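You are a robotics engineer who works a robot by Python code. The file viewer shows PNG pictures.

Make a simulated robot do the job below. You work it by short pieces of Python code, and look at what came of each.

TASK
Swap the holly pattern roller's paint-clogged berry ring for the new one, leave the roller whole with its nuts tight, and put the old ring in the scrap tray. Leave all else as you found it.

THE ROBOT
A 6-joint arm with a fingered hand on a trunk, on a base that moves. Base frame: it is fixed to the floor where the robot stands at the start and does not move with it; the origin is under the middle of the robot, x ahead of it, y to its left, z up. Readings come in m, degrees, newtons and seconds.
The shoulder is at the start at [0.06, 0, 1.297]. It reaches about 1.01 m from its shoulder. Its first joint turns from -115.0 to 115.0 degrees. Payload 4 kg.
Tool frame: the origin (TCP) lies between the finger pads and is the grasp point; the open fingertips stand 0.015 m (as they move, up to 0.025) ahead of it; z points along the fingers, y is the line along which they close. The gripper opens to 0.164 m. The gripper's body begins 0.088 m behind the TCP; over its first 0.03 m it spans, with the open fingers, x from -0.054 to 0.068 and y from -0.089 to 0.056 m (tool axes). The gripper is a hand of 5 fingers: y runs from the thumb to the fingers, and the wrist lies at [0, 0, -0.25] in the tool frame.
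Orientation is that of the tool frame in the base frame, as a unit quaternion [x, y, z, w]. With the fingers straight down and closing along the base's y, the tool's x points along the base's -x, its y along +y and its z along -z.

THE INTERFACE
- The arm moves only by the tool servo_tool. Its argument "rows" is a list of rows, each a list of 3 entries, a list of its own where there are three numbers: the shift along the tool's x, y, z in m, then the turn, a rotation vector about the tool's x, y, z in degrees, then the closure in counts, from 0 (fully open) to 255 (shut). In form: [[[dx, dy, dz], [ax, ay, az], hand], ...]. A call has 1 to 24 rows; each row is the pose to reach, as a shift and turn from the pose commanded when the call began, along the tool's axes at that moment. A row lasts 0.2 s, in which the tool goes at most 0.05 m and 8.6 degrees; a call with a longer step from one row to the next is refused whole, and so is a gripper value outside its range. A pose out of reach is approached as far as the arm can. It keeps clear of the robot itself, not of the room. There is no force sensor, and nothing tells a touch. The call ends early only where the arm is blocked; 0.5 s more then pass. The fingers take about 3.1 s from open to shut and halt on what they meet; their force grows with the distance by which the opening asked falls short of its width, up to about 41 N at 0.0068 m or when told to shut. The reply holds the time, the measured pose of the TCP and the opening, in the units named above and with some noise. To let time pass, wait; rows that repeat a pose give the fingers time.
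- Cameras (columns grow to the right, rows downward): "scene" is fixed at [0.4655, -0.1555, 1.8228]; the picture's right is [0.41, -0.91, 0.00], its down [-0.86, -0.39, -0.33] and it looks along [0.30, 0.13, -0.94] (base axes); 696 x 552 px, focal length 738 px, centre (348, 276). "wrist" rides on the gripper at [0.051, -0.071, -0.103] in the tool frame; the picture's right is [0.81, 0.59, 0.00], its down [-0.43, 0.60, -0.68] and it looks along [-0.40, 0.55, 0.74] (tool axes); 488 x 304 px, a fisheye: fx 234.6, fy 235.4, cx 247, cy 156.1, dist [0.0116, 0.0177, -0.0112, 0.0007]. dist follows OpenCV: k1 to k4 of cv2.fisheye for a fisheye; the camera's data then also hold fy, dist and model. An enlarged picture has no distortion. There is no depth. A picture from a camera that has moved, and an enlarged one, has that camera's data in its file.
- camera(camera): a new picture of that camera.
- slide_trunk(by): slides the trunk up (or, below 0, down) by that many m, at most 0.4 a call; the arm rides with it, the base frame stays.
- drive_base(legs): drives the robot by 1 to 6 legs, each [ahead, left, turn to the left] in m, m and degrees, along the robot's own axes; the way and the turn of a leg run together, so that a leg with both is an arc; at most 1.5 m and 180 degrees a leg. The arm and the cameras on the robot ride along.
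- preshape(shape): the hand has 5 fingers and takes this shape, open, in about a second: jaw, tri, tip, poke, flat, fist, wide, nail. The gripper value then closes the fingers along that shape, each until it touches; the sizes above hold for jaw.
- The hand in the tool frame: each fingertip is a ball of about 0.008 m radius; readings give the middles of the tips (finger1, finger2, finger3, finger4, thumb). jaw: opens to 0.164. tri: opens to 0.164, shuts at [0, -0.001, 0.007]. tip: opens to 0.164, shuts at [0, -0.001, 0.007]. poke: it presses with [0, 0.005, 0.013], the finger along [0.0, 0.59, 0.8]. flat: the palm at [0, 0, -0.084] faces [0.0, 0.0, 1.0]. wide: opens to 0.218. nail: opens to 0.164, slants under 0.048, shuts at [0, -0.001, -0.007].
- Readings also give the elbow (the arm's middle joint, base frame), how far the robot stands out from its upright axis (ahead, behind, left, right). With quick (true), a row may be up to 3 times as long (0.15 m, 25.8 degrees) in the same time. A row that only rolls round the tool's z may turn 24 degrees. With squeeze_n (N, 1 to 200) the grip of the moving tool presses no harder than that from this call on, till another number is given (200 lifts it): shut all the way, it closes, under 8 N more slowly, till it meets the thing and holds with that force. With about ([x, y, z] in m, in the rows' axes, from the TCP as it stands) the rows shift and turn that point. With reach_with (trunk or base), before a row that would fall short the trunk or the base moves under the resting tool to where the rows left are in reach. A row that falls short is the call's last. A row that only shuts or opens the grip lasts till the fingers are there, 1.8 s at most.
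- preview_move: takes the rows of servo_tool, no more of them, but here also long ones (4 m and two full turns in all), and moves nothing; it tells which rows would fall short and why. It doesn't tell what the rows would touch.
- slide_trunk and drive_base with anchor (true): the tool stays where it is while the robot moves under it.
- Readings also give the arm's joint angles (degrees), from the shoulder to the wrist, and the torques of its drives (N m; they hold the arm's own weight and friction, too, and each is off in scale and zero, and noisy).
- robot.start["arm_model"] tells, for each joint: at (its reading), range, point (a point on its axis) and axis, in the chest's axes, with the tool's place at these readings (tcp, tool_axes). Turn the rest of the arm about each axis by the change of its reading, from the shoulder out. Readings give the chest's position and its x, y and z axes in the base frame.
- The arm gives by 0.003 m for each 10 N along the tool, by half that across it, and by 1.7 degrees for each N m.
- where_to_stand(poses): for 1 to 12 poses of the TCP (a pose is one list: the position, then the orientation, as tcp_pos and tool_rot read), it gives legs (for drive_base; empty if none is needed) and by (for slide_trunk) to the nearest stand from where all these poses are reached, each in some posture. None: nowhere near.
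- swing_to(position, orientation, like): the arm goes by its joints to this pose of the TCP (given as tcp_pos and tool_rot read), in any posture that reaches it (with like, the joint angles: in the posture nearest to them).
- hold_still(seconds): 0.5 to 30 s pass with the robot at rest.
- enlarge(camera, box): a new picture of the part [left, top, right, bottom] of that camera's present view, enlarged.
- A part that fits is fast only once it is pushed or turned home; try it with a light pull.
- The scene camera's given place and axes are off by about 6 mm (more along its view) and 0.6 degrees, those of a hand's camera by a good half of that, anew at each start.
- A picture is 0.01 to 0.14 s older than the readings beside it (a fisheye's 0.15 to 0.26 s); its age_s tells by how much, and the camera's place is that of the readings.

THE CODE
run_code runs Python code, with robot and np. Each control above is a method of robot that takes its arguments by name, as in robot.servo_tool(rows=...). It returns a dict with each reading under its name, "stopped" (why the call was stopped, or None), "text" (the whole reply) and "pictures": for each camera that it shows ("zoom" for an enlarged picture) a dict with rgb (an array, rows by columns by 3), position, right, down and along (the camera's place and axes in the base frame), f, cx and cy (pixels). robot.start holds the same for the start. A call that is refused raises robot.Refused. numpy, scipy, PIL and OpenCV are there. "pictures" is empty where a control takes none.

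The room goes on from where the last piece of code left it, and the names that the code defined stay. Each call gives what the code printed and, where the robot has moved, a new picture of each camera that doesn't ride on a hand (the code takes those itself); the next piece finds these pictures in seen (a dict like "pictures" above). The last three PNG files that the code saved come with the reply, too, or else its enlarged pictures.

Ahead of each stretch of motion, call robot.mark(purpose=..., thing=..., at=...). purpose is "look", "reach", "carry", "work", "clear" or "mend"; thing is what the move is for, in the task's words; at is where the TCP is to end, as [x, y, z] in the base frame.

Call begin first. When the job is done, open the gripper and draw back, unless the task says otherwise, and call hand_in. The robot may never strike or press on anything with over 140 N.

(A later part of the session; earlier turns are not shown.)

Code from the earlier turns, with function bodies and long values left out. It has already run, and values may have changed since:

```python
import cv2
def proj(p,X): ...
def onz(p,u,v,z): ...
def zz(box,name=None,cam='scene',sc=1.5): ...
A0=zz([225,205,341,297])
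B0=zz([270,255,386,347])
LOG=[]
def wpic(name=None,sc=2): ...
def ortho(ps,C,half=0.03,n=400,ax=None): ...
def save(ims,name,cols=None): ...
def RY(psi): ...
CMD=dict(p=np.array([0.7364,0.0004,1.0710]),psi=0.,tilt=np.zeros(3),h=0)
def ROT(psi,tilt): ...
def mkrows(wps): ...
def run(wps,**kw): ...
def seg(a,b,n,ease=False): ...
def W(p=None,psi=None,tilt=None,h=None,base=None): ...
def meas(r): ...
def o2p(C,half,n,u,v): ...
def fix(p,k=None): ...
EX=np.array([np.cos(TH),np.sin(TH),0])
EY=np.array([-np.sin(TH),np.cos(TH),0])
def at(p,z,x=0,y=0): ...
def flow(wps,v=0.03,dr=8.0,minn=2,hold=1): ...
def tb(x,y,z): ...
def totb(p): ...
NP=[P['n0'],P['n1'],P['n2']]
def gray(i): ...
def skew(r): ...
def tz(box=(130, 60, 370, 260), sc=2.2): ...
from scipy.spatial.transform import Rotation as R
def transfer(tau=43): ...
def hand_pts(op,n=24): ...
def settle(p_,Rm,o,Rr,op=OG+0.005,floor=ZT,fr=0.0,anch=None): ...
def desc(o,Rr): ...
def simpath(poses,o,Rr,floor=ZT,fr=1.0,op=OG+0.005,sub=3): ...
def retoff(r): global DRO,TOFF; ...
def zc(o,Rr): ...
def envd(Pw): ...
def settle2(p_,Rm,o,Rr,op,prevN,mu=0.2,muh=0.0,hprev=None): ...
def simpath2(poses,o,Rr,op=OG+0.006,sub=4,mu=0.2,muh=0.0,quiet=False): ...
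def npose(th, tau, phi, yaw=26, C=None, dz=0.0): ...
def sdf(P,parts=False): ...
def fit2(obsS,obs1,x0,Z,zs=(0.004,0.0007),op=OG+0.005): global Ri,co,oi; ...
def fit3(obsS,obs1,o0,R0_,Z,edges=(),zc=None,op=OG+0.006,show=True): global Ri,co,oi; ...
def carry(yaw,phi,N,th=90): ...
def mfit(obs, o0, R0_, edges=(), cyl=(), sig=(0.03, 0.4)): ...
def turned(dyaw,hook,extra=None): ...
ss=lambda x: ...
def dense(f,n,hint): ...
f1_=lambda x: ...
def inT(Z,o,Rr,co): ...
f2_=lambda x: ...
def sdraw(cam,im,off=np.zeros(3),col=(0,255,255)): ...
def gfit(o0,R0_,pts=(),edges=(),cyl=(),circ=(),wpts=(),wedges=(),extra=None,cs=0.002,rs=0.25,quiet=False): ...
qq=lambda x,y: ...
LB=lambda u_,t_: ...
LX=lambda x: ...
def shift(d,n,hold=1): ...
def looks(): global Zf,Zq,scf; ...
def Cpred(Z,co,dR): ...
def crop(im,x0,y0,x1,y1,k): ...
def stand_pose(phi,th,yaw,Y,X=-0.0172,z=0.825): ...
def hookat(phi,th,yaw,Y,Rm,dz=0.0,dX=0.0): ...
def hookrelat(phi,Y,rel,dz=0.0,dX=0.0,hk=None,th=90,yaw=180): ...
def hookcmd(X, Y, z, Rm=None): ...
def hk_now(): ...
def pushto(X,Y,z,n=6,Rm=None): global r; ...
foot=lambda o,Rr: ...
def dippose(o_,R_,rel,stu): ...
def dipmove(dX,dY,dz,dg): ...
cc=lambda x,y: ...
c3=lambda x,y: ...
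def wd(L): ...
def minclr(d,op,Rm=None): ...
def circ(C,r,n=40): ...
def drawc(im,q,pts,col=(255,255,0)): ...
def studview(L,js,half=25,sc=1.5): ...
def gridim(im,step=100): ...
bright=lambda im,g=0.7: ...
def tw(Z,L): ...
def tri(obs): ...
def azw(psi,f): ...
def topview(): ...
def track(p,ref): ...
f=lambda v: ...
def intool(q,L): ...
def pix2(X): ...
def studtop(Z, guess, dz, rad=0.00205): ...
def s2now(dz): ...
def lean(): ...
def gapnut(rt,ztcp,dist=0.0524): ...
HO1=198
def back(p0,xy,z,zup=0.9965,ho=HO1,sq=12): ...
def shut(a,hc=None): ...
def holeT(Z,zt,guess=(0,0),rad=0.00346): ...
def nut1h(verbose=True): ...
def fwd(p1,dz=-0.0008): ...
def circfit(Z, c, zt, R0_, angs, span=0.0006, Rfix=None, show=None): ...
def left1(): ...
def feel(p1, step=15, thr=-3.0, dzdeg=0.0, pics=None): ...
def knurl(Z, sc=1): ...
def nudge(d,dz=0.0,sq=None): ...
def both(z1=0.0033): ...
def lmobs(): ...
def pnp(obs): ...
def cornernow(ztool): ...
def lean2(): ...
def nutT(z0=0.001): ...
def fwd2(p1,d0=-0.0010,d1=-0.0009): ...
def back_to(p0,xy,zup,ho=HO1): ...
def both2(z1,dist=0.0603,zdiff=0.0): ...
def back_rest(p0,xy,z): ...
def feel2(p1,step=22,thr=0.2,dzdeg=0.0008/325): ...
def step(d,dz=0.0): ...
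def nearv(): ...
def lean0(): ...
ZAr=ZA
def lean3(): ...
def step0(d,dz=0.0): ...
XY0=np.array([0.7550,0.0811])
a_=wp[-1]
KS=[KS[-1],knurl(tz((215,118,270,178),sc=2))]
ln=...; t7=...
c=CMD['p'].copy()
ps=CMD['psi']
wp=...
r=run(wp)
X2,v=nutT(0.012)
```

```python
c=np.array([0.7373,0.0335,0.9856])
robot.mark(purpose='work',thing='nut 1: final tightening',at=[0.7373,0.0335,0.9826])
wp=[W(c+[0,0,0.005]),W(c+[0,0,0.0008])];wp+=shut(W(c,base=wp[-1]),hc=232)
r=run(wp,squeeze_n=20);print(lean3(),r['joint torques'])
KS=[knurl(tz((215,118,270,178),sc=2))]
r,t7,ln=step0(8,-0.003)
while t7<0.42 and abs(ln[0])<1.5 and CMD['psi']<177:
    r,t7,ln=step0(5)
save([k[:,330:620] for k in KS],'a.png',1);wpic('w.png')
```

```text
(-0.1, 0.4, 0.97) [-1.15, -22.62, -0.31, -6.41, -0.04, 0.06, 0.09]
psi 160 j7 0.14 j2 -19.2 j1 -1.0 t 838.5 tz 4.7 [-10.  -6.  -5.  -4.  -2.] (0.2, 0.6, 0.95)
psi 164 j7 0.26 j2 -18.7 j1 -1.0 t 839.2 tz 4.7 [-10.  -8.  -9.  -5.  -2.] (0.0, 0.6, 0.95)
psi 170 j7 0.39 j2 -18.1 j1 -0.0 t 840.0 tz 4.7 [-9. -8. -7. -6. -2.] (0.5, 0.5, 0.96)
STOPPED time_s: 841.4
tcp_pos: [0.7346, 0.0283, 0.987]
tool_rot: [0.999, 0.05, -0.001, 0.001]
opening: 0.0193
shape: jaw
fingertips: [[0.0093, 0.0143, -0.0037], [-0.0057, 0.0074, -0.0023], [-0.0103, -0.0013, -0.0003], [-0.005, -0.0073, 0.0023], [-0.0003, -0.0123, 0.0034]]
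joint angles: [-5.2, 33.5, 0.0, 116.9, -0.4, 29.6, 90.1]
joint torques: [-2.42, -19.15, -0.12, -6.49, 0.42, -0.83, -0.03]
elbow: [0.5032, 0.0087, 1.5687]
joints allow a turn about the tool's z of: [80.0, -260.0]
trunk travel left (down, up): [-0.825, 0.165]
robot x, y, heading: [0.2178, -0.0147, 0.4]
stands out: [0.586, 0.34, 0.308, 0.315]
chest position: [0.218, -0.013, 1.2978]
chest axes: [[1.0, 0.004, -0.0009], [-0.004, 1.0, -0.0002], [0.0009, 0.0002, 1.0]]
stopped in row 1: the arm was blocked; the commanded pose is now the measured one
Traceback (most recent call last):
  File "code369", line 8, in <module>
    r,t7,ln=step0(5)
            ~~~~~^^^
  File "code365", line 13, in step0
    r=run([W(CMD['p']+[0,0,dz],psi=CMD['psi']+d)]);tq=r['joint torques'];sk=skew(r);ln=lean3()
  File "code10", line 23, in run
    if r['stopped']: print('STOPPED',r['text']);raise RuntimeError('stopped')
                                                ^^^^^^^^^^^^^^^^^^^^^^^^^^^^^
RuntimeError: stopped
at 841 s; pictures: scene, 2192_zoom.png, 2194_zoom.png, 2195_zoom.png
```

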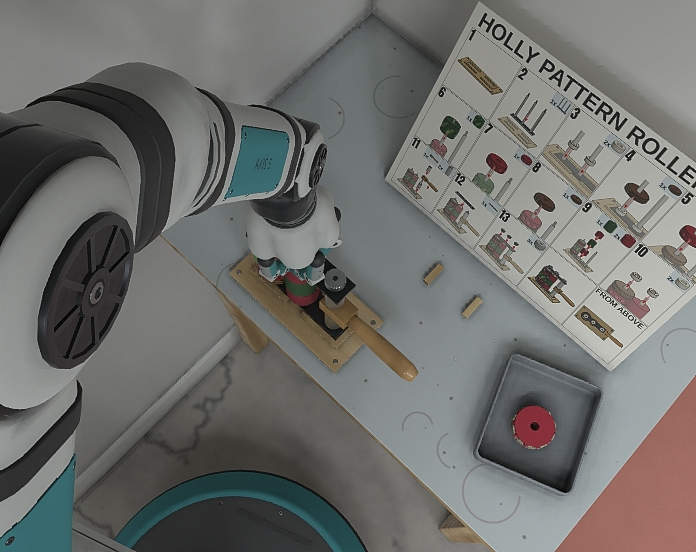

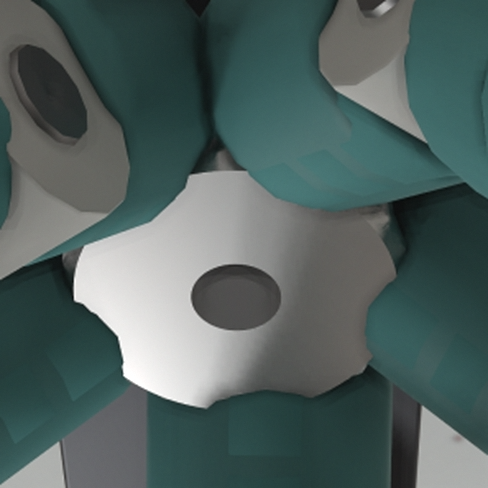

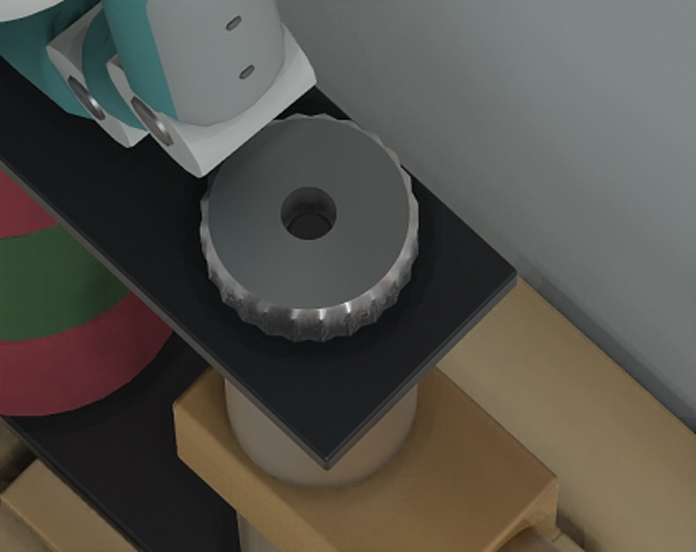

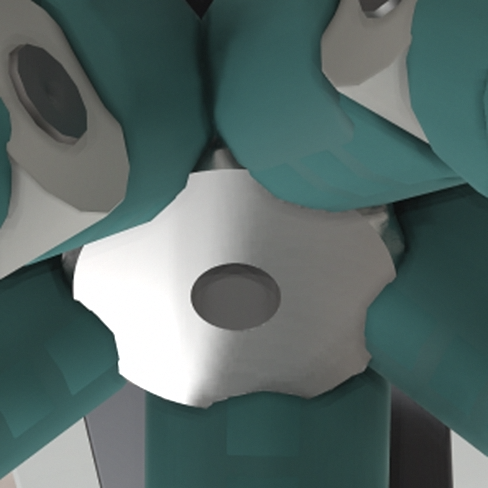

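```python
r=LOG[-1]
ZA=fix(zz([220,200,420,390],None,sc=1.5),'s');save(gridim(ZA['rgb']),'a.png')
wpic('w.png');Zn=tz((170,70,320,220),sc=2);save(gridim(bright(Zn['rgb'])),'b.png')
```

```text
at 842 s; pictures: a.png, w.png, b.png
```

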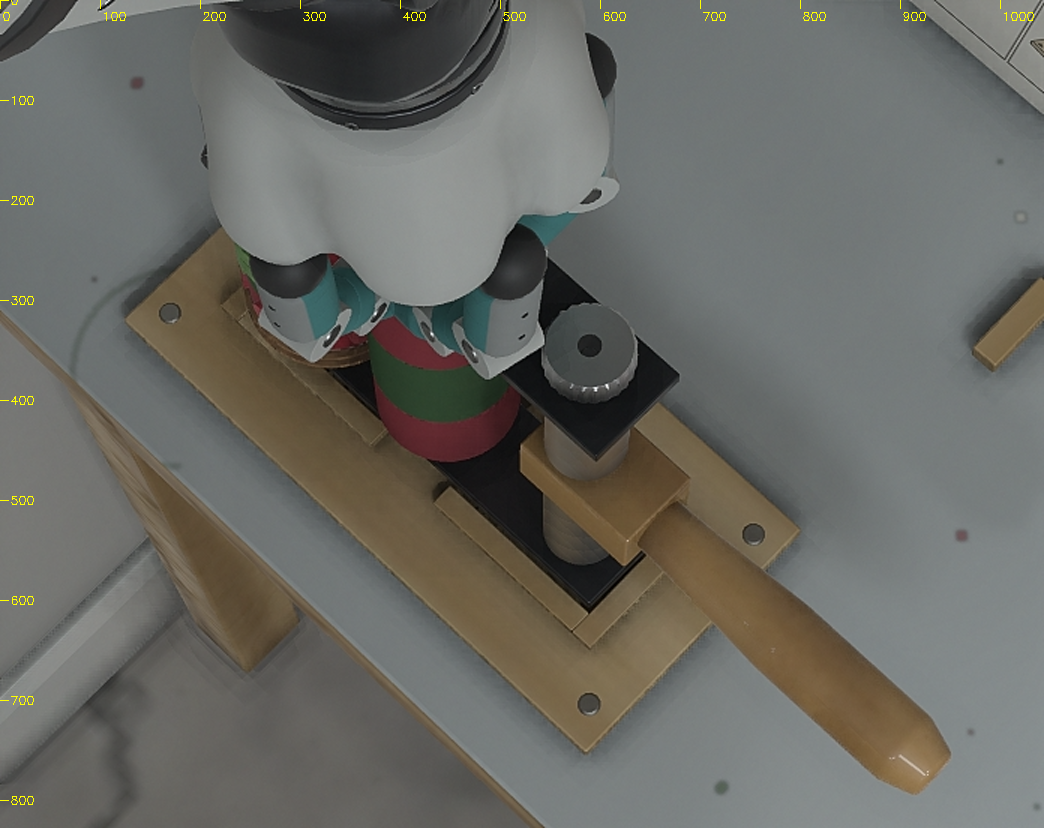

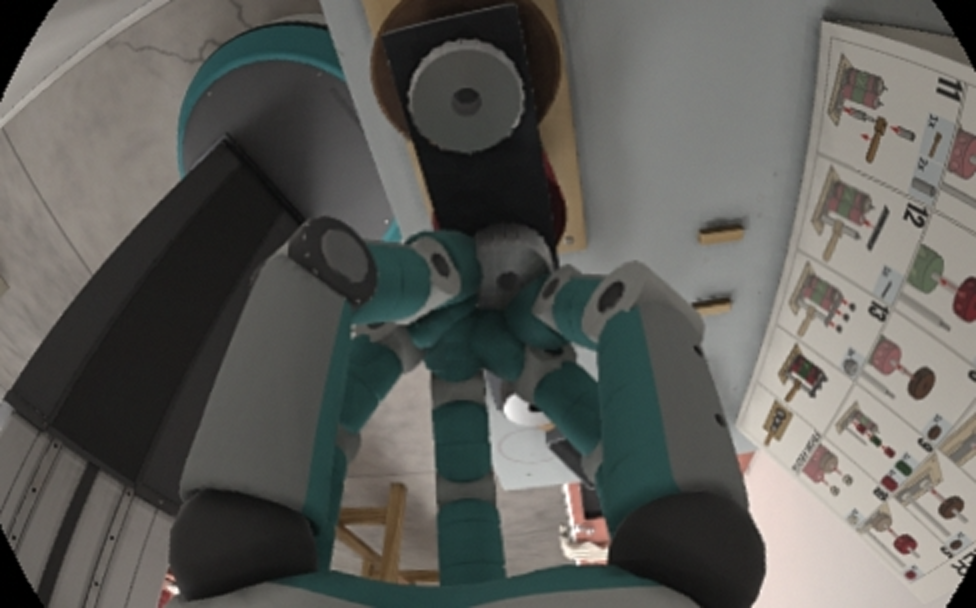

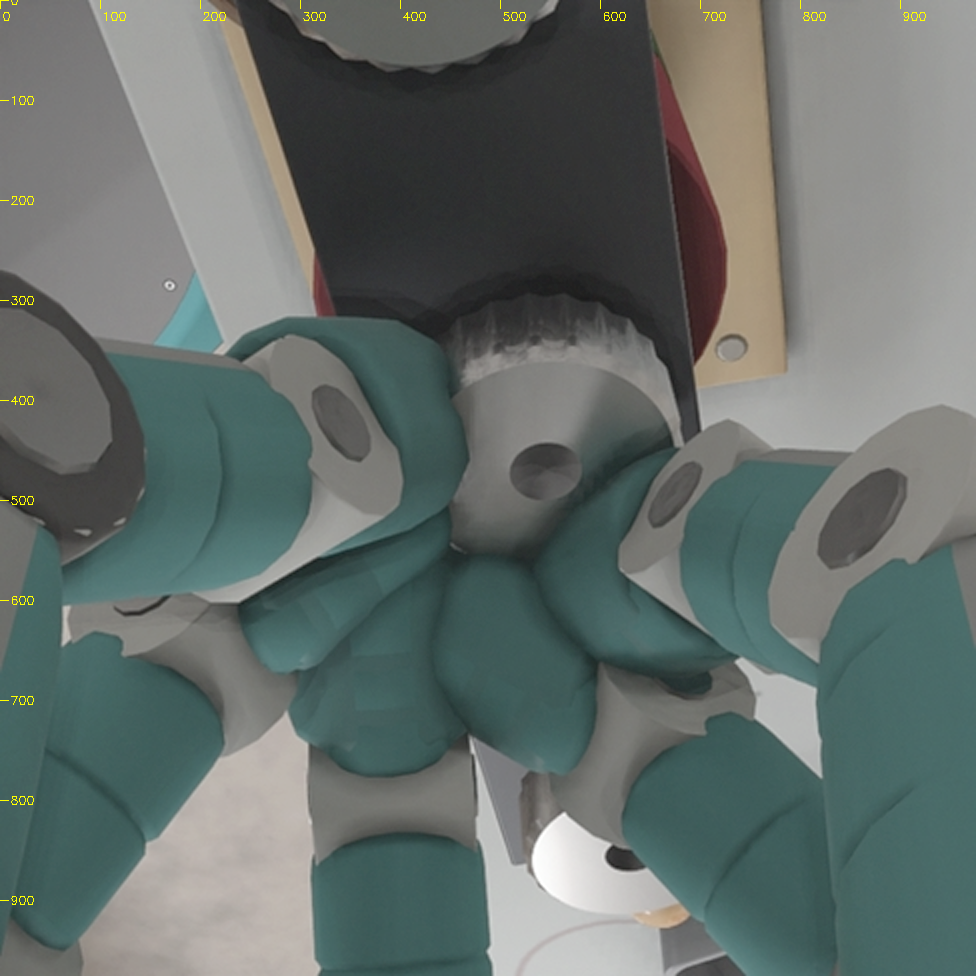

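```python
print('nut2 lean',totb(onz(ZA,589,345,0.9845)))
q_=R.from_quat([0.999,0.05,-0.001,0.001]);e=np.degrees((RY(174.5).inv()*q_).as_rotvec());print(e)
CMD.update(p=np.array([0.7346,0.0283,0.987]),psi=174.5+float(e[2]),tilt=np.zeros(3),h=232)
robot.mark(purpose='mend',thing='roller: let it settle upright after the fingers slipped off nut 1',at=[0.729,0.030,1.003])
c=CMD['p'].copy()
wp=[W(c-EX*0.0009*k+[0,0,0.0012*k]) for k in range(1,7)]
r=run(wp);meas(r);print(r['fingertips'],lean3())
ZA=fix(zz([220,200,420,390],None,sc=1.5),'s');save(gridim(ZA['rgb']),'a.png')
Zn=tz((170,70,320,220),sc=2);save(gridim(bright(Zn['rgb'])),'b.png')
```

```text
nut2 lean [ 0.0106 -0.1097  0.9845]
[-0.1089 -0.1199 -0.2305]
t 843.3 cmd [0.7295 0.0301 0.9942] 174.3 dp mm [ 0.3 -1.2  0.3] drot [-0.1  -0.23 -0.23] open 0.0163 j7 89.7 tq [-1.35, -20.37, -0.06, -7.45, 0.2, -0.59, -0.07]
[[0.0124, 0.0099, 0.0024], [0.0003, 0.0065, 0.0006], [-0.0095, 0.0011, 0.0015], [-0.0037, -0.0068, 0.0035], [-0.0003, -0.0148, 0.0053]] (-5.0, -2.8, 0.23)
at 843 s; pictures: scene, a.png, b.png
```

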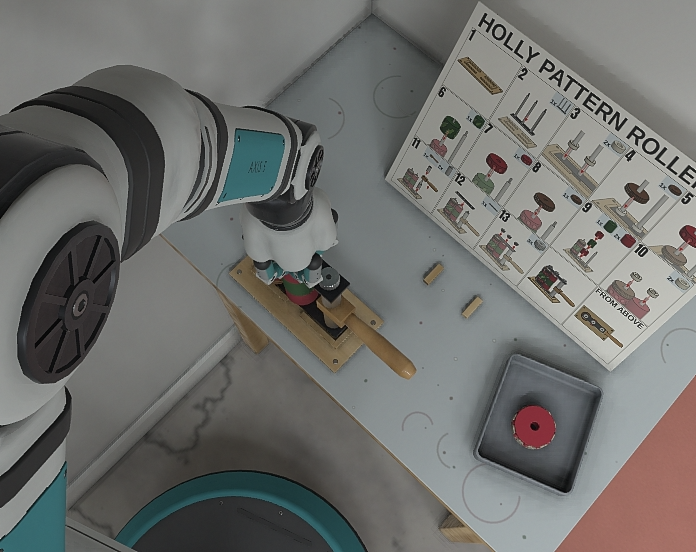

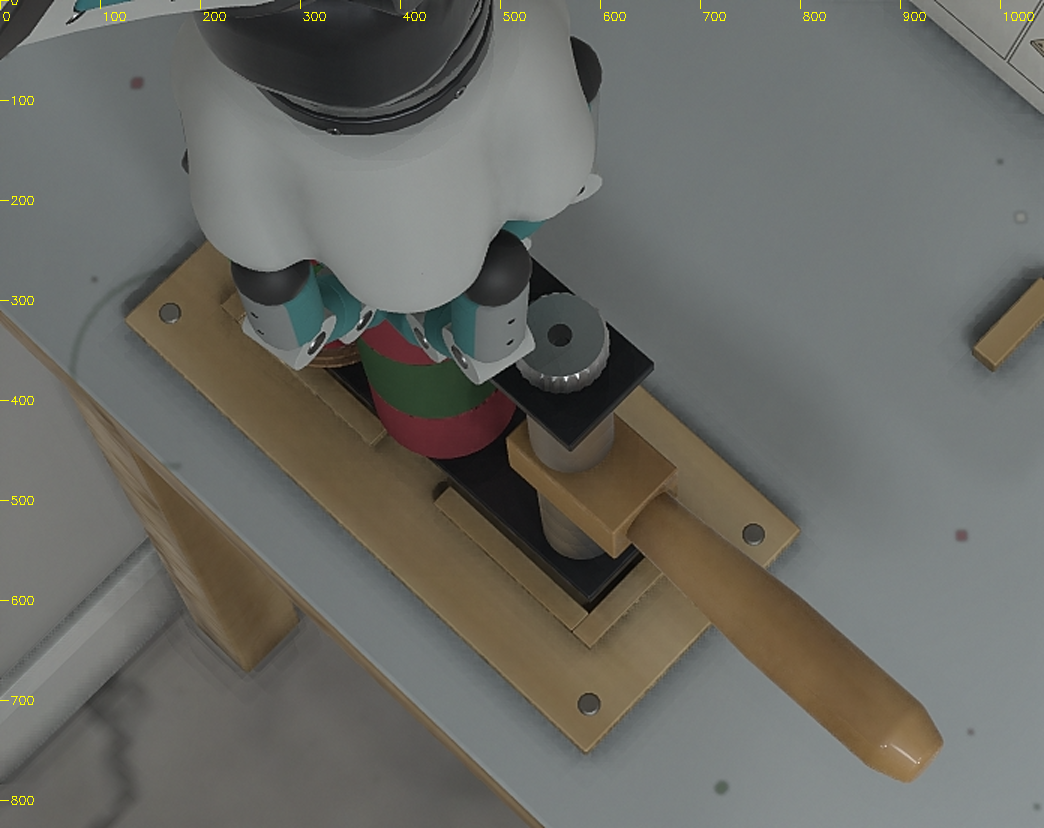

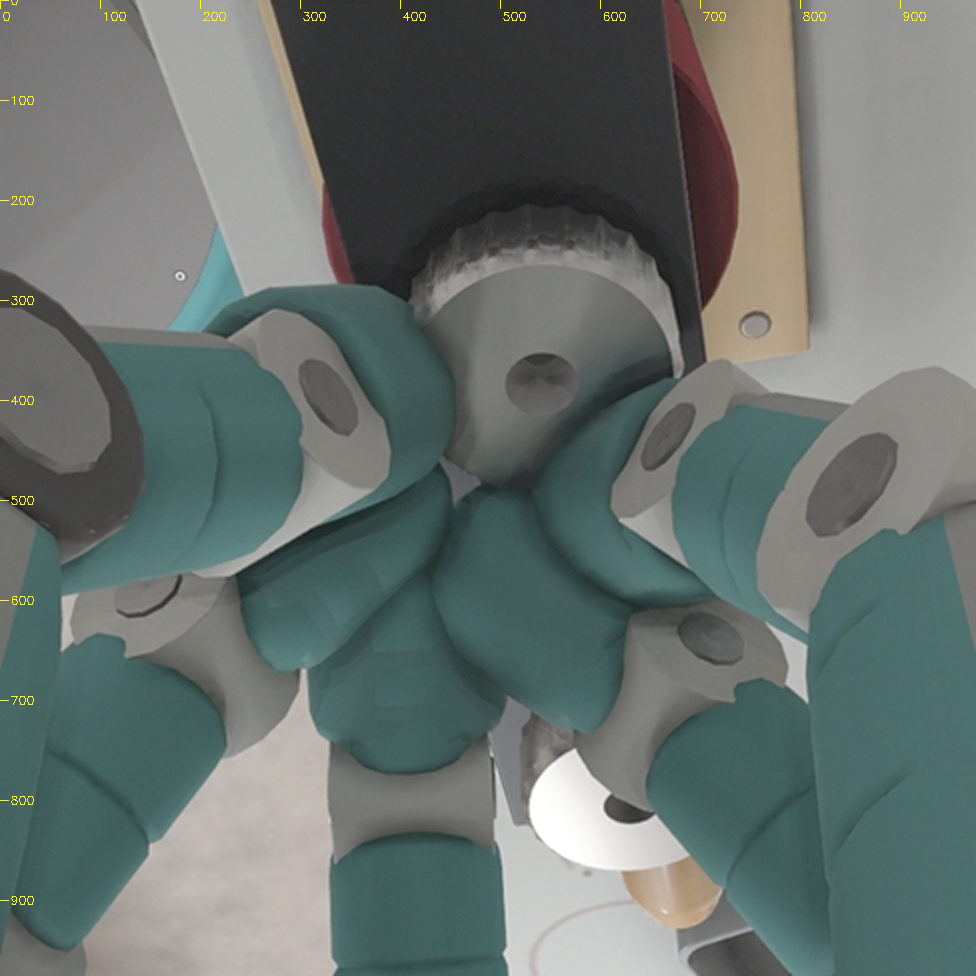

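```python
print('nut2',[totb(onz(ZA,559,335,z_)).round(4) for z_ in (0.9845,0.990)])
print('bottom corner',[totb(onz(ZA,591,597,z_)).round(4) for z_ in (0.830,0.836)])
Rn_=ROT(CMD['psi'],CMD['tilt']);fn=lambda v:(np.array([Rn_.apply(v)@EX,Rn_.apply(v)@EY,-v[2]])*1000).round(1)
for zt in (0.005,0.007,0.009): print(zt,fn(onz(Zn,542,383,zt)),np.linalg.norm(onz(Zn,505,383,zt)-onz(Zn,579,383,zt))*1000)
print('tips',[fn(np.array(t)) for t in r['fingertips']],'tcp',totb(np.array(r['tcp_pos'])))
ZB=fix(zz([300,295,390,367],None,sc=1.4),'s');save(gridim(bright(ZB['rgb'])),'a.png');wpic('w.png')
```

```text
nut2 [array([ 0.007 , -0.1016,  0.9845]), array([ 0.0057, -0.1031,  0.99  ])]
bottom corner [array([-0.0137, -0.1296,  0.83  ]), array([-0.0148, -0.1307,  0.836 ])]
0.005 [11.  14.8 -5. ] 6.883728625759896
0.007 [10.8 13.4 -7. ] 7.010910828306296
0.009 [10.6 12.  -9. ] 7.138093030852706
tips [array([15.4, -3.8, -2.4]), array([ 3. , -5.8, -0.6]), array([-8.2, -5. , -1.5]), array([-6.2,  4.6, -3.5]), array([-6.5, 13.3, -5.3])] tcp [-0.0055 -0.0575  0.9945]
at 843 s; pictures: a.png, w.png
```

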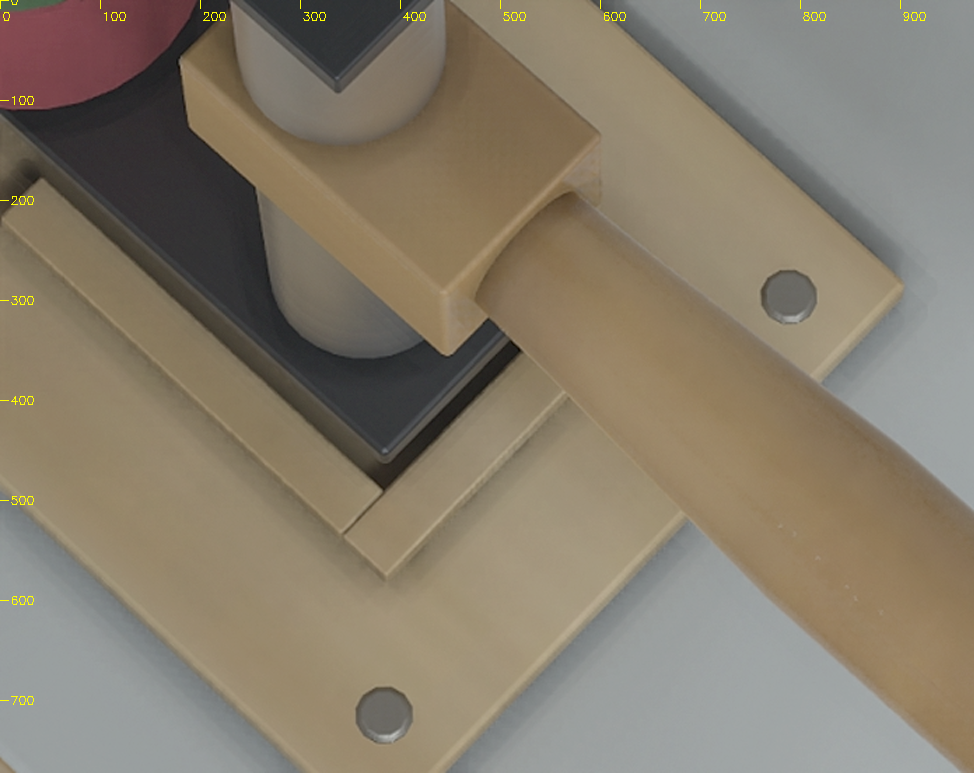

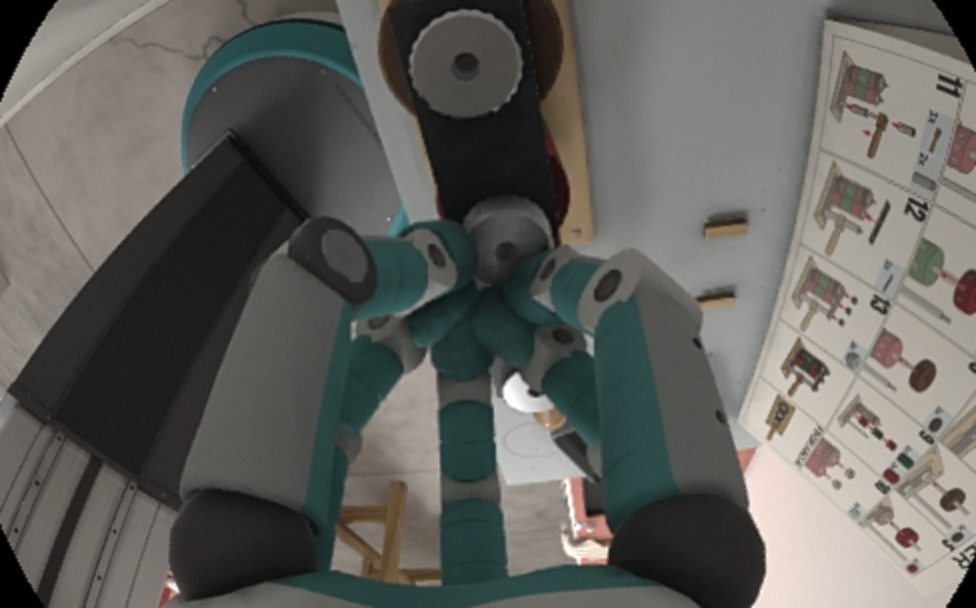

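```python
c=CMD['p'].copy()
path=[(-0.0015,-0.0005),(-0.003,-0.0012),(-0.0043,-0.0025),(-0.005,-0.004),(-0.0054,-0.0058),(-0.0056,-0.0075),(-0.0056,-0.009)]
r=run([W(c+x*EX+y*EY) for x,y in path]);meas(r);print([fn(np.array(t)) for t in r['fingertips']],lean3())
ZB=fix(zz([290,260,400,370],None,sc=1.4),'s');save(gridim(bright(ZB['rgb'])),'a.png')
Zn=tz((170,50,320,200),sc=2);save(gridim(bright(Zn['rgb'])),'b.png')
```

```text
t 845.3 cmd [0.7213 0.0234 0.9942] 174.3 dp mm [ 0.5 -0.8  0.5] drot [-0.11 -0.12 -0.23] open 0.0136 j7 89.1 tq [-2.35, -19.29, -0.14, -5.89, 0.29, -0.38, -0.06]
[array([13.7,  2.5, -5.5]), array([ 7.3, -6.7, -4. ]), array([ -3.3, -11.8,  -5. ]), array([-10. ,  -0.9,  -4.4]), array([-6.4, 12.9, -6.7])] (1.9, 5.0, 0.37)
at 845 s; pictures: scene, a.png, b.png
```

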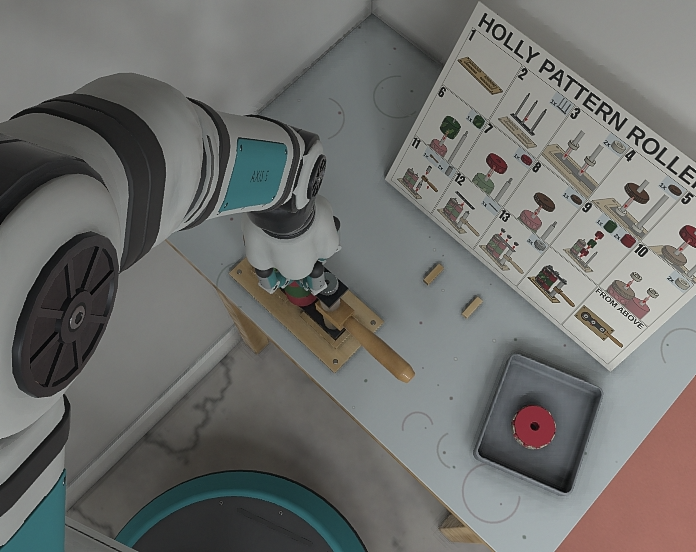

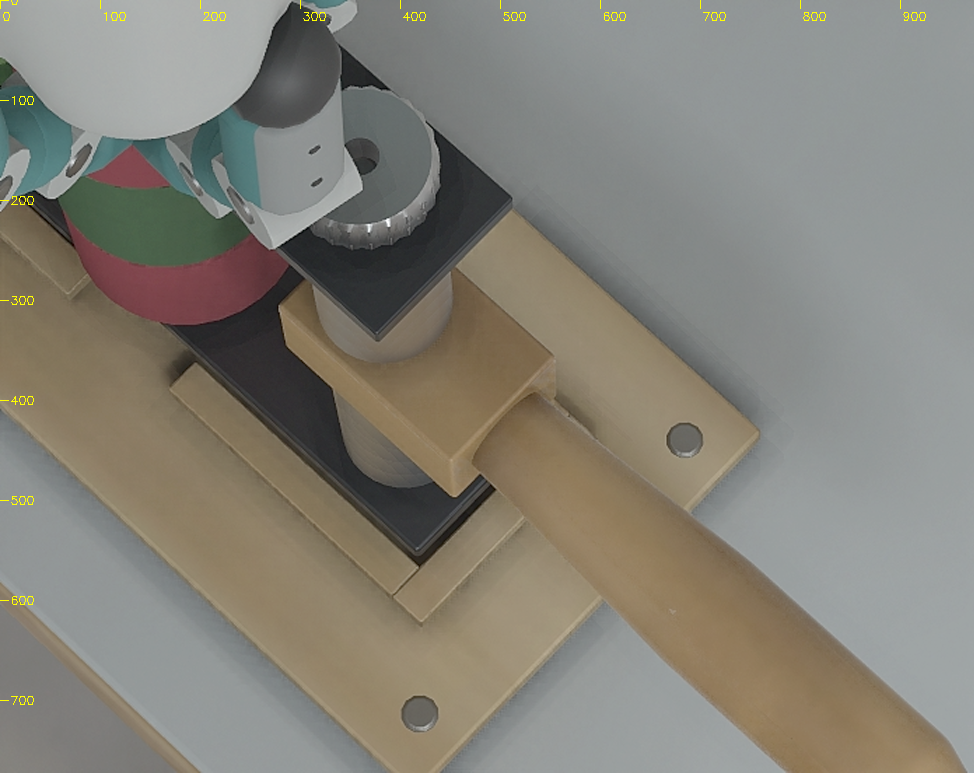

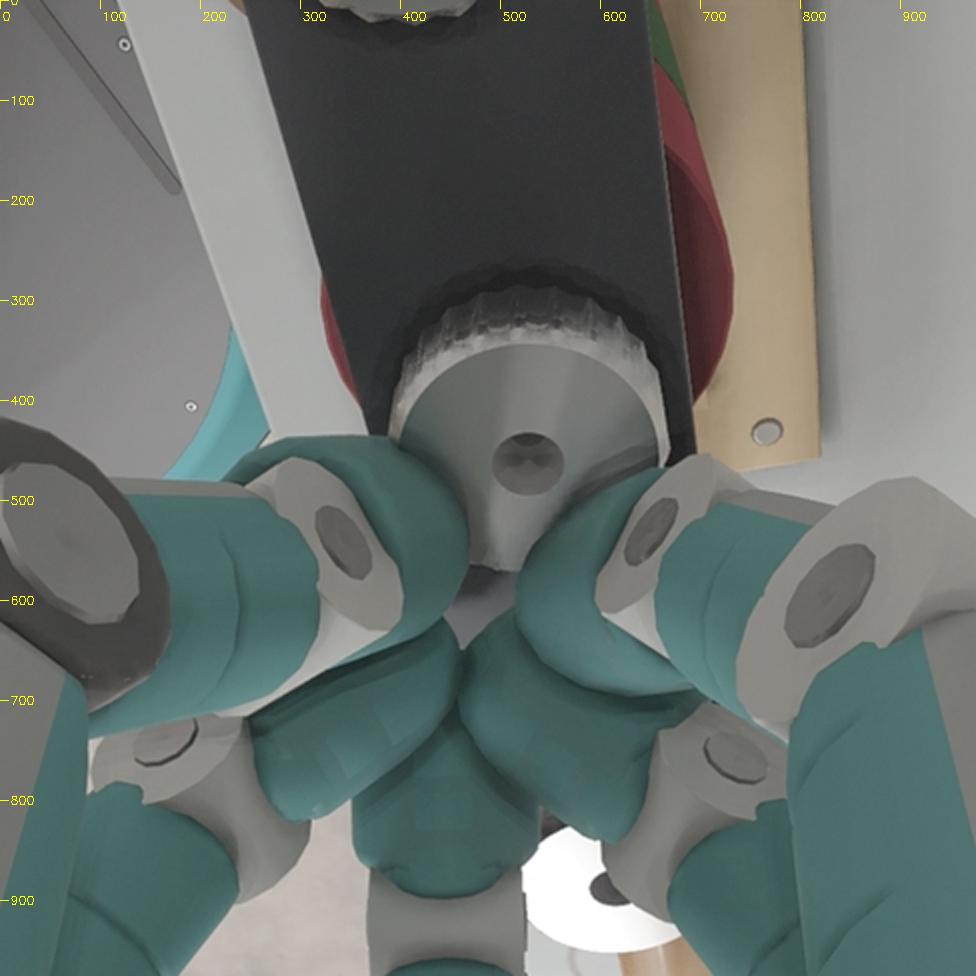

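```python
c=CMD['p'].copy()
path=[(-0.0003,-0.0015,0),(-0.0006,-0.003,0),(-0.0008,-0.0045,0.0003),(-0.001,-0.006,0.0008),(-0.001,-0.007,0.0015)]
r=run([W(c+x*EX+y*EY+[0,0,z_]) for x,y,z_ in path]);meas(r);print([fn(np.array(t)) for t in r['fingertips']],lean2())
ZB=fix(zz([290,260,400,370],None,sc=1.4),'s');save(gridim(bright(ZB['rgb'])),'a.png')
Zn=tz((170,40,320,190),sc=2);save(gridim(bright(Zn['rgb'])),'b.png')
```

```text
t 846.8 cmd [0.718  0.0171 0.9957] 174.3 dp mm [ 1.   0.9 -0.9] drot [-0.22 -0.13 -0.23] open 0.0143 j7 88.5 tq [-1.92, -19.61, -0.09, -6.31, 0.2, -0.2, 0.02]
[array([13.8,  5.5, -5.9]), array([11. , -7.8, -6.5]), array([ -3.1, -12.6,  -6.1]), array([-13.3,  -1.7,  -6.2]), array([-6.4, 12.9, -6.7])] (0.0, 2.1, 0.97)
at 847 s; pictures: scene, a.png, b.png
```

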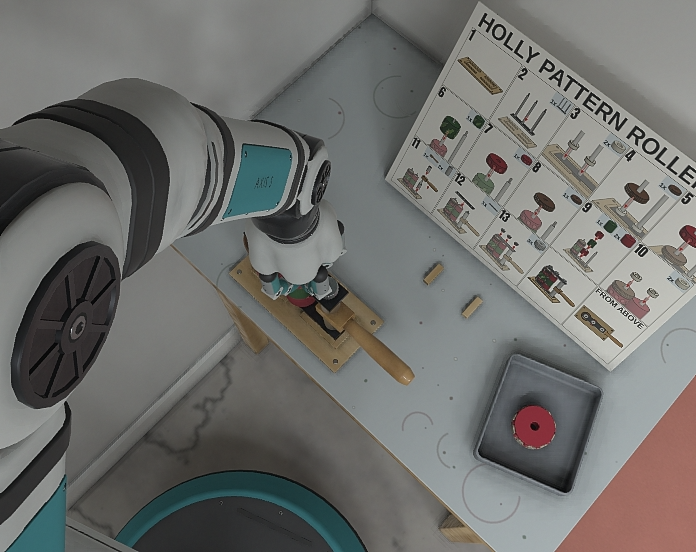

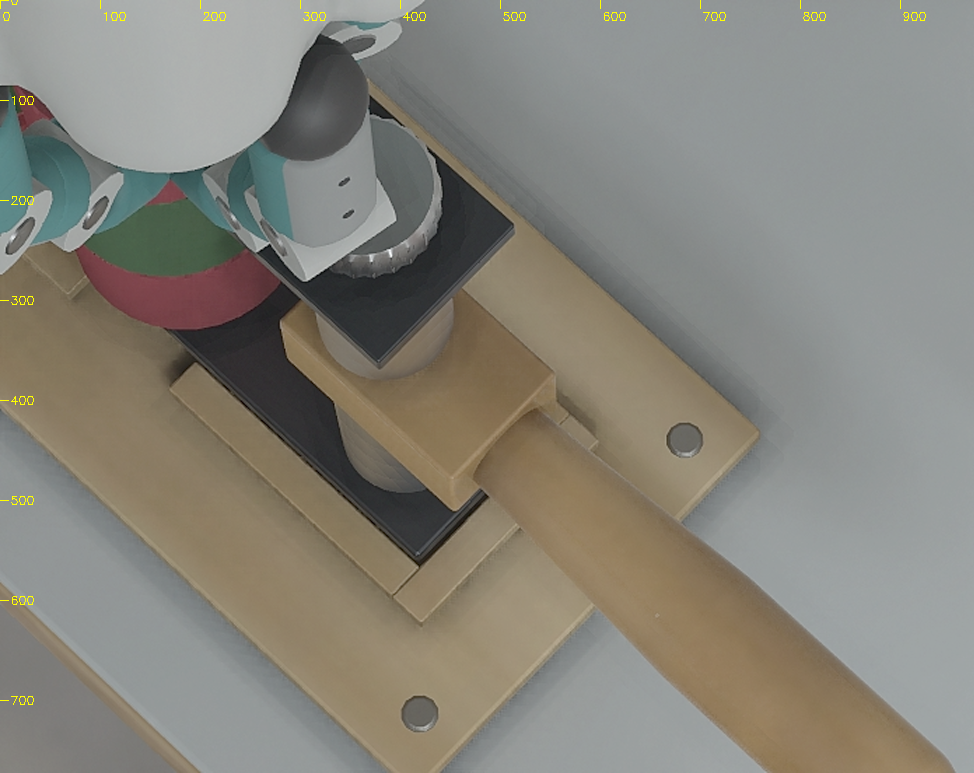

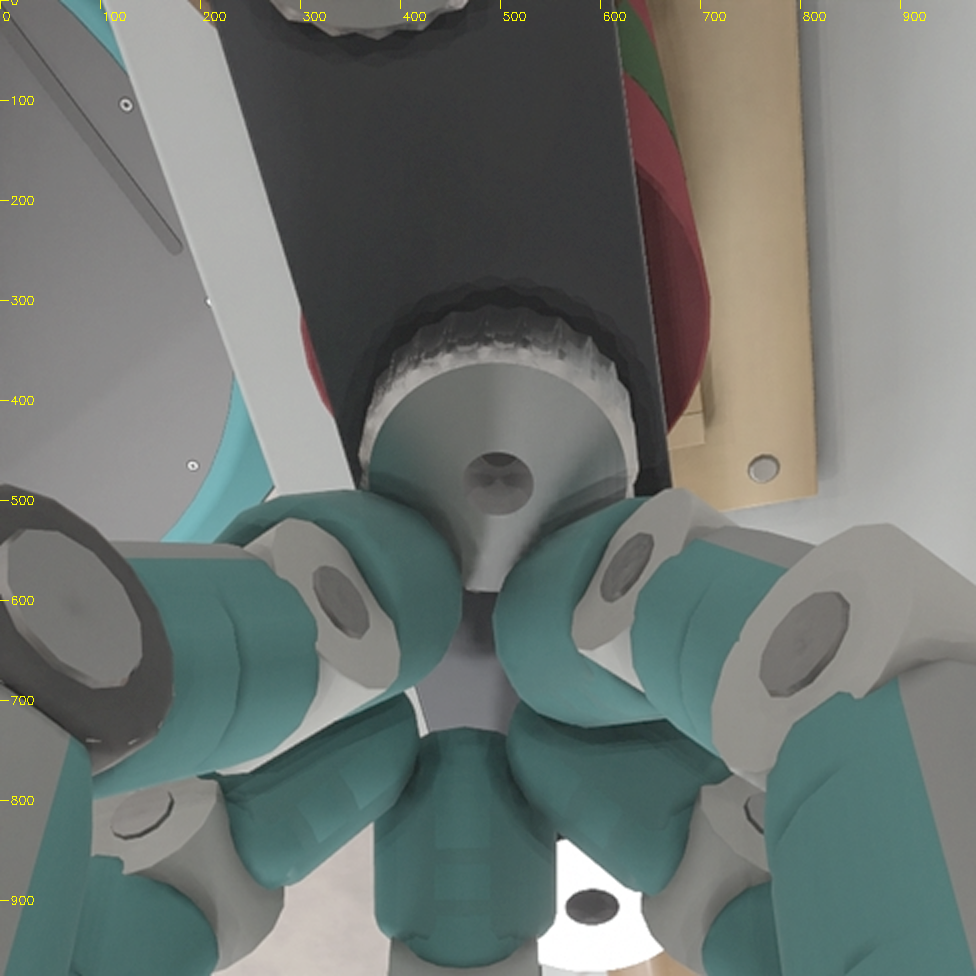

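```python
c=CMD['p'].copy()
path=[(0,-0.0012,0.001),(0,-0.002,0.003),(0,-0.002,0.007),(0,-0.001,0.015),(0,0.0,0.03),(0,0.0,0.042),(0,0,0.045)]
r=run([W(c+x*EX+y*EY+[0,0,z_]) for x,y,z_ in path]);meas(r);print(lean2(),lean3())
ZB=fix(zz([290,260,400,370],None,sc=1.4),'s');save(gridim(bright(ZB['rgb'])),'a.png');wpic('w.png')
```

```text
t 849.3 cmd [0.718  0.0171 1.0407] 174.3 dp mm [ 1.6  1.1 -1.6] drot [-0.11 -0.12 -0.23] open 0.0131 j7 88.1 tq [-0.1, -16.94, -0.3, -5.83, -0.07, -0.13, 0.03]
(0.2, 0.1, 0.99) (-0.1, 0.6, 0.98)
at 849 s; pictures: scene, a.png, w.png
```

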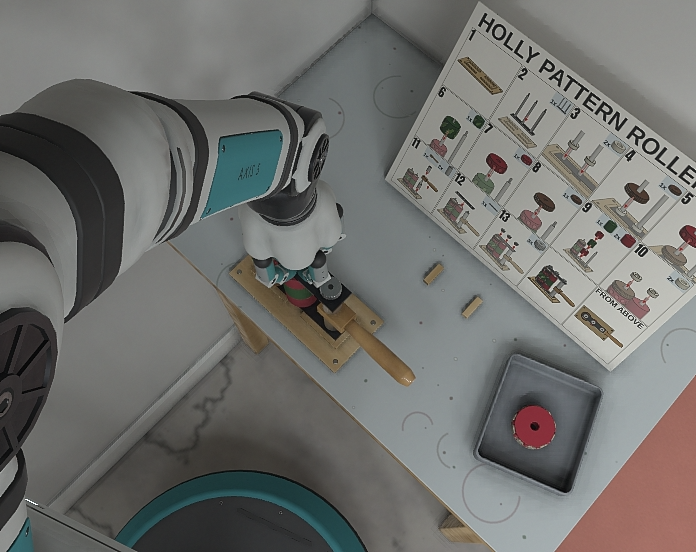

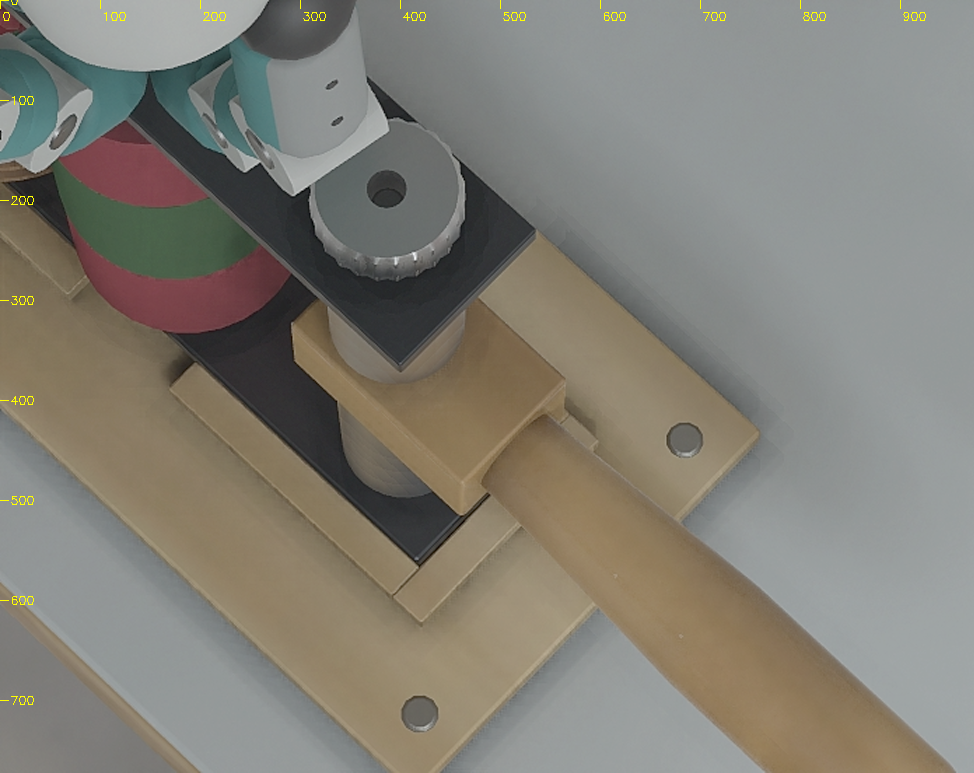

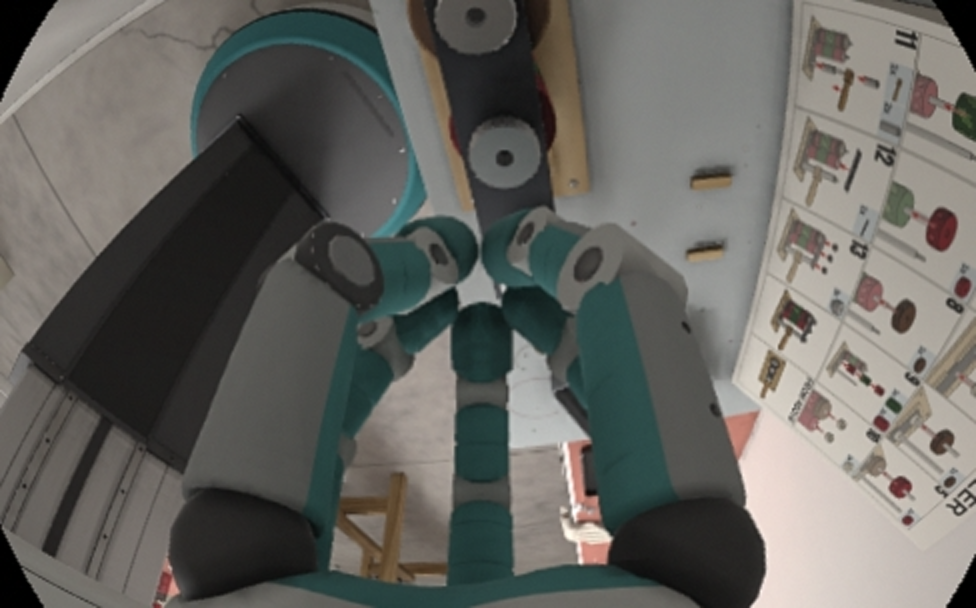

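```python
pe=tb(0.045,-0.012,1.18)
robot.mark(purpose='clear',thing='holly pattern roller',at=[float(x) for x in pe])
wp=flow([W(tb(0.0,-0.06,1.09),h=0),W(pe,h=0)],v=0.012,hold=2);wp=[(p,s,t,0) for p,s,t,h in wp]
pv=robot.preview_move(rows=mkrows(wp))['text'];print(len(wp),pv[:60])
r=run(wp,squeeze_n=200);meas(r)
ZE=fix(zz([220,190,430,400],None,sc=1.5),'s');save(ZE['rgb'],'a.png')
ZN=fix(zz([240,205,360,305],None,sc=1.5),'s');save(ZN['rgb'],'b.png')
```

```text
17 every row is in reach
fingertips at the last pose, as now be
t 852.8 cmd [0.7924 0.0554 1.18  ] 174.3 dp mm [ 0.1  1.2 -1.7] drot [-0.1  -0.23 -0.23] open 0.164 j7 91.7 tq [-0.16, -18.61, -0.23, -7.94, -0.1, -0.12, 0.03]
at 853 s; pictures: scene, a.png, b.png
```

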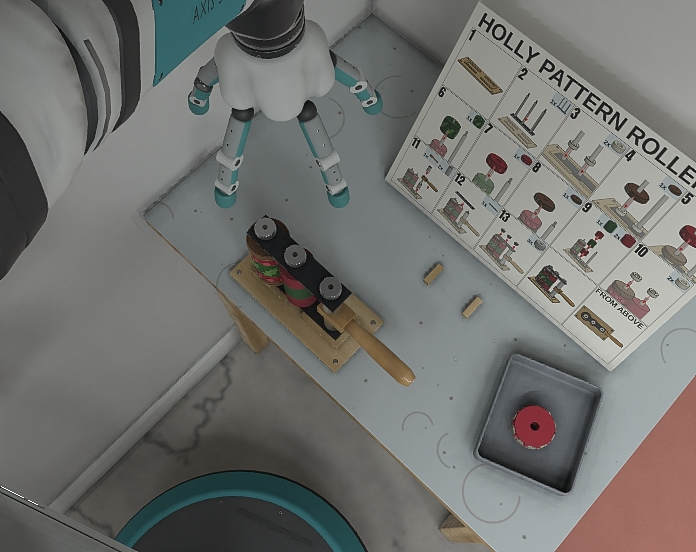

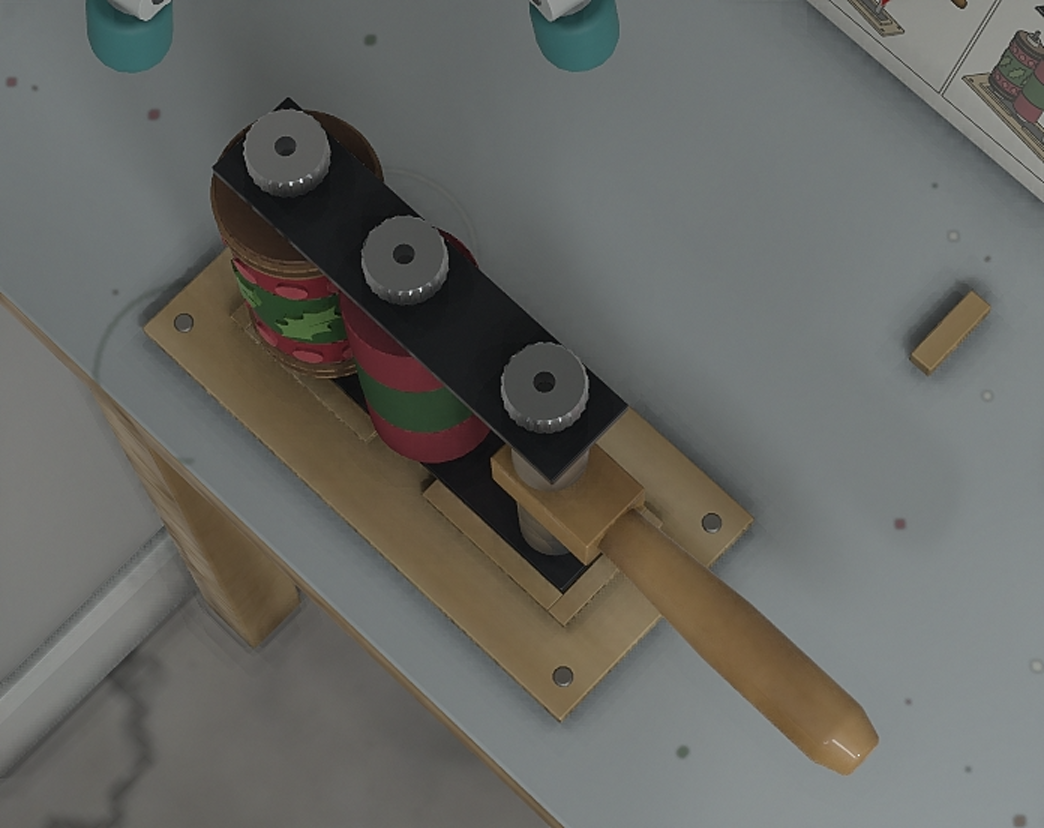

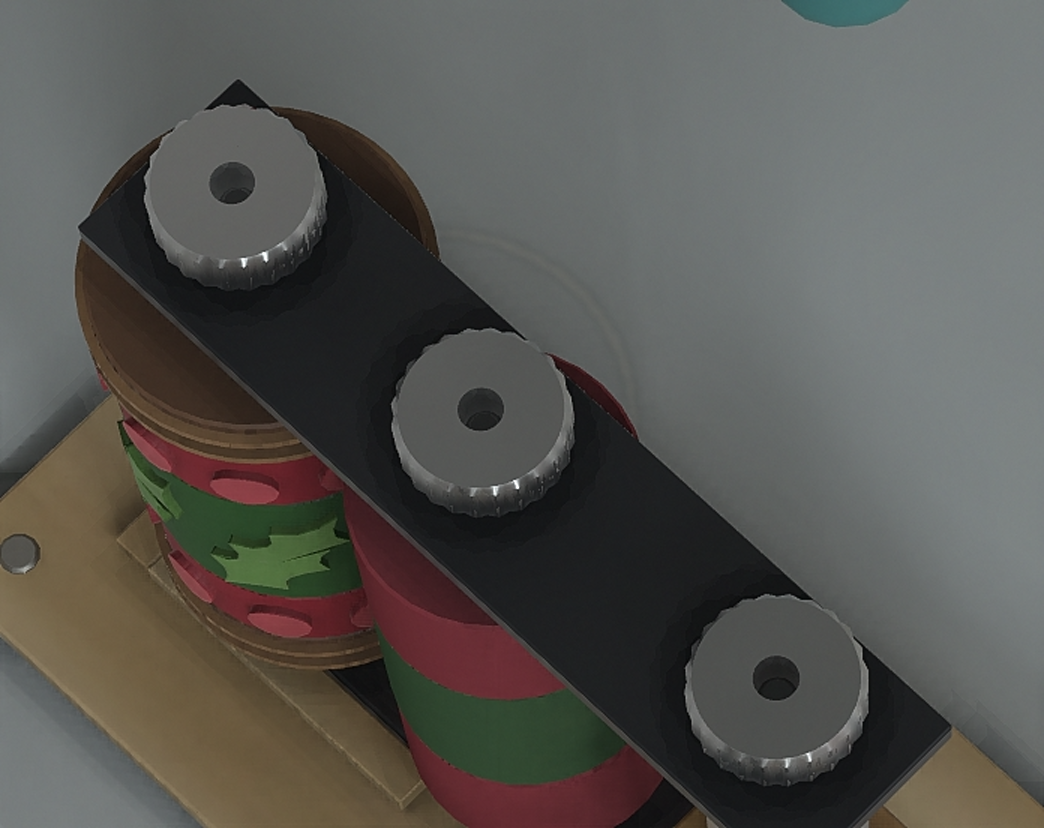

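```python
def nutim(q,j):
    X=at(NP[j],0.9842);im=ortho(q,X,0.02,400);gr=cv2.GaussianBlur(gray(im).astype(np.float32),(0,0),1)
    rr=34;k=45;yy,xx=np.mgrid[-k:k+1,-k:k+1];d=np.hypot(xx,yy)
    ker=np.where((d>rr)&(d<rr+6),1.,0);ker/=ker.sum();k2=np.where((d<rr)&(d>rr-6),1.,0);ker-=k2/k2.sum()
    m=cv2.filter2D(gr,-1,ker.astype(np.float32));m[:160]=m[-160:]=0;m[:,:160]=m[:,-160:]=0
    b,a=np.unravel_index(m.argmax(),m.shape);C=o2p(X,0.02,400,a+.5,b+.5)
    return ortho(q,C,0.019,400),C
def ribphase(q,C):
    a=np.radians(np.arange(0,360,0.5));o=[]
    g=gray(q['rgb']).astype(np.float32)
    # silhouette of the ribs on the side away from the camera, at the shoulder's height
    d=(C-q['position'])[:2];a0=np.arctan2(d[1],d[0]);sel=np.cos(a-a0)>0.3
    for rr in (0.0128,0.0131,0.0134):
        Q=np.c_[C[0]+rr*np.cos(a),C[1]+rr*np.sin(a),0*a+0.9828];uv=(proj(q,Q)-.5).astype(np.float32)
        o.append(cv2.remap(g,uv[None,:,0],uv[None,:,1],cv2.INTER_LINEAR)[0])
    s=np.mean(o,0);s=s-cv2.blur(s[None],(61,1))[0]
    c=(s*sel*np.exp(-24j*a)).sum();return round(float(np.degrees(np.angle(c))/24),1),round(float(abs(c)/sel.sum()),1)
rows=[]
for nm,qq_ in [('start',[fix(A0,'s'),fix(A0,'s'),fix(B0,'s')]),('before slip',[None,ZAr,ZAr]),('now',[ZN,ZN,ZN])]:
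    for j in range(3):
        if qq_[j] is None: rows.append(np.zeros((400,400,3),np.uint8));continue
        im,C=nutim(qq_[j],j);rows.append(bright(im));print(nm,j,(totb(C)[:2]*1000).round(1),ribphase(qq_[j],C))
save(rows,'a.png',3)
Sn_=robot.camera(camera='scene')['pictures']['scene'];save([robot.start['pictures']['scene']['rgb'],Sn_['rgb']],'b.png')
ZT_=zz([455,335,625,505],'c.png',sc=1.1)
```

```text
start 0 [-0.1 -0.2] (4.2, 7.7)
start 1 [  0.1 -52.4] (4.1, 8.0)
start 2 [   0.1 -112.8] (4.3, 7.7)
before slip 1 [  0.1 -52.6] (2.6, 5.2)
before slip 2 [  -0.3 -113. ] (0.1, 6.1)
now 0 [-0.1  0.4] (-3.3, 7.6)
now 1 [ -0.1 -51.9] (-3.9, 6.9)
now 2 [  -0.3 -112.4] (-1.1, 6.1)
at 853 s; pictures: a.png, b.png, c.png
```

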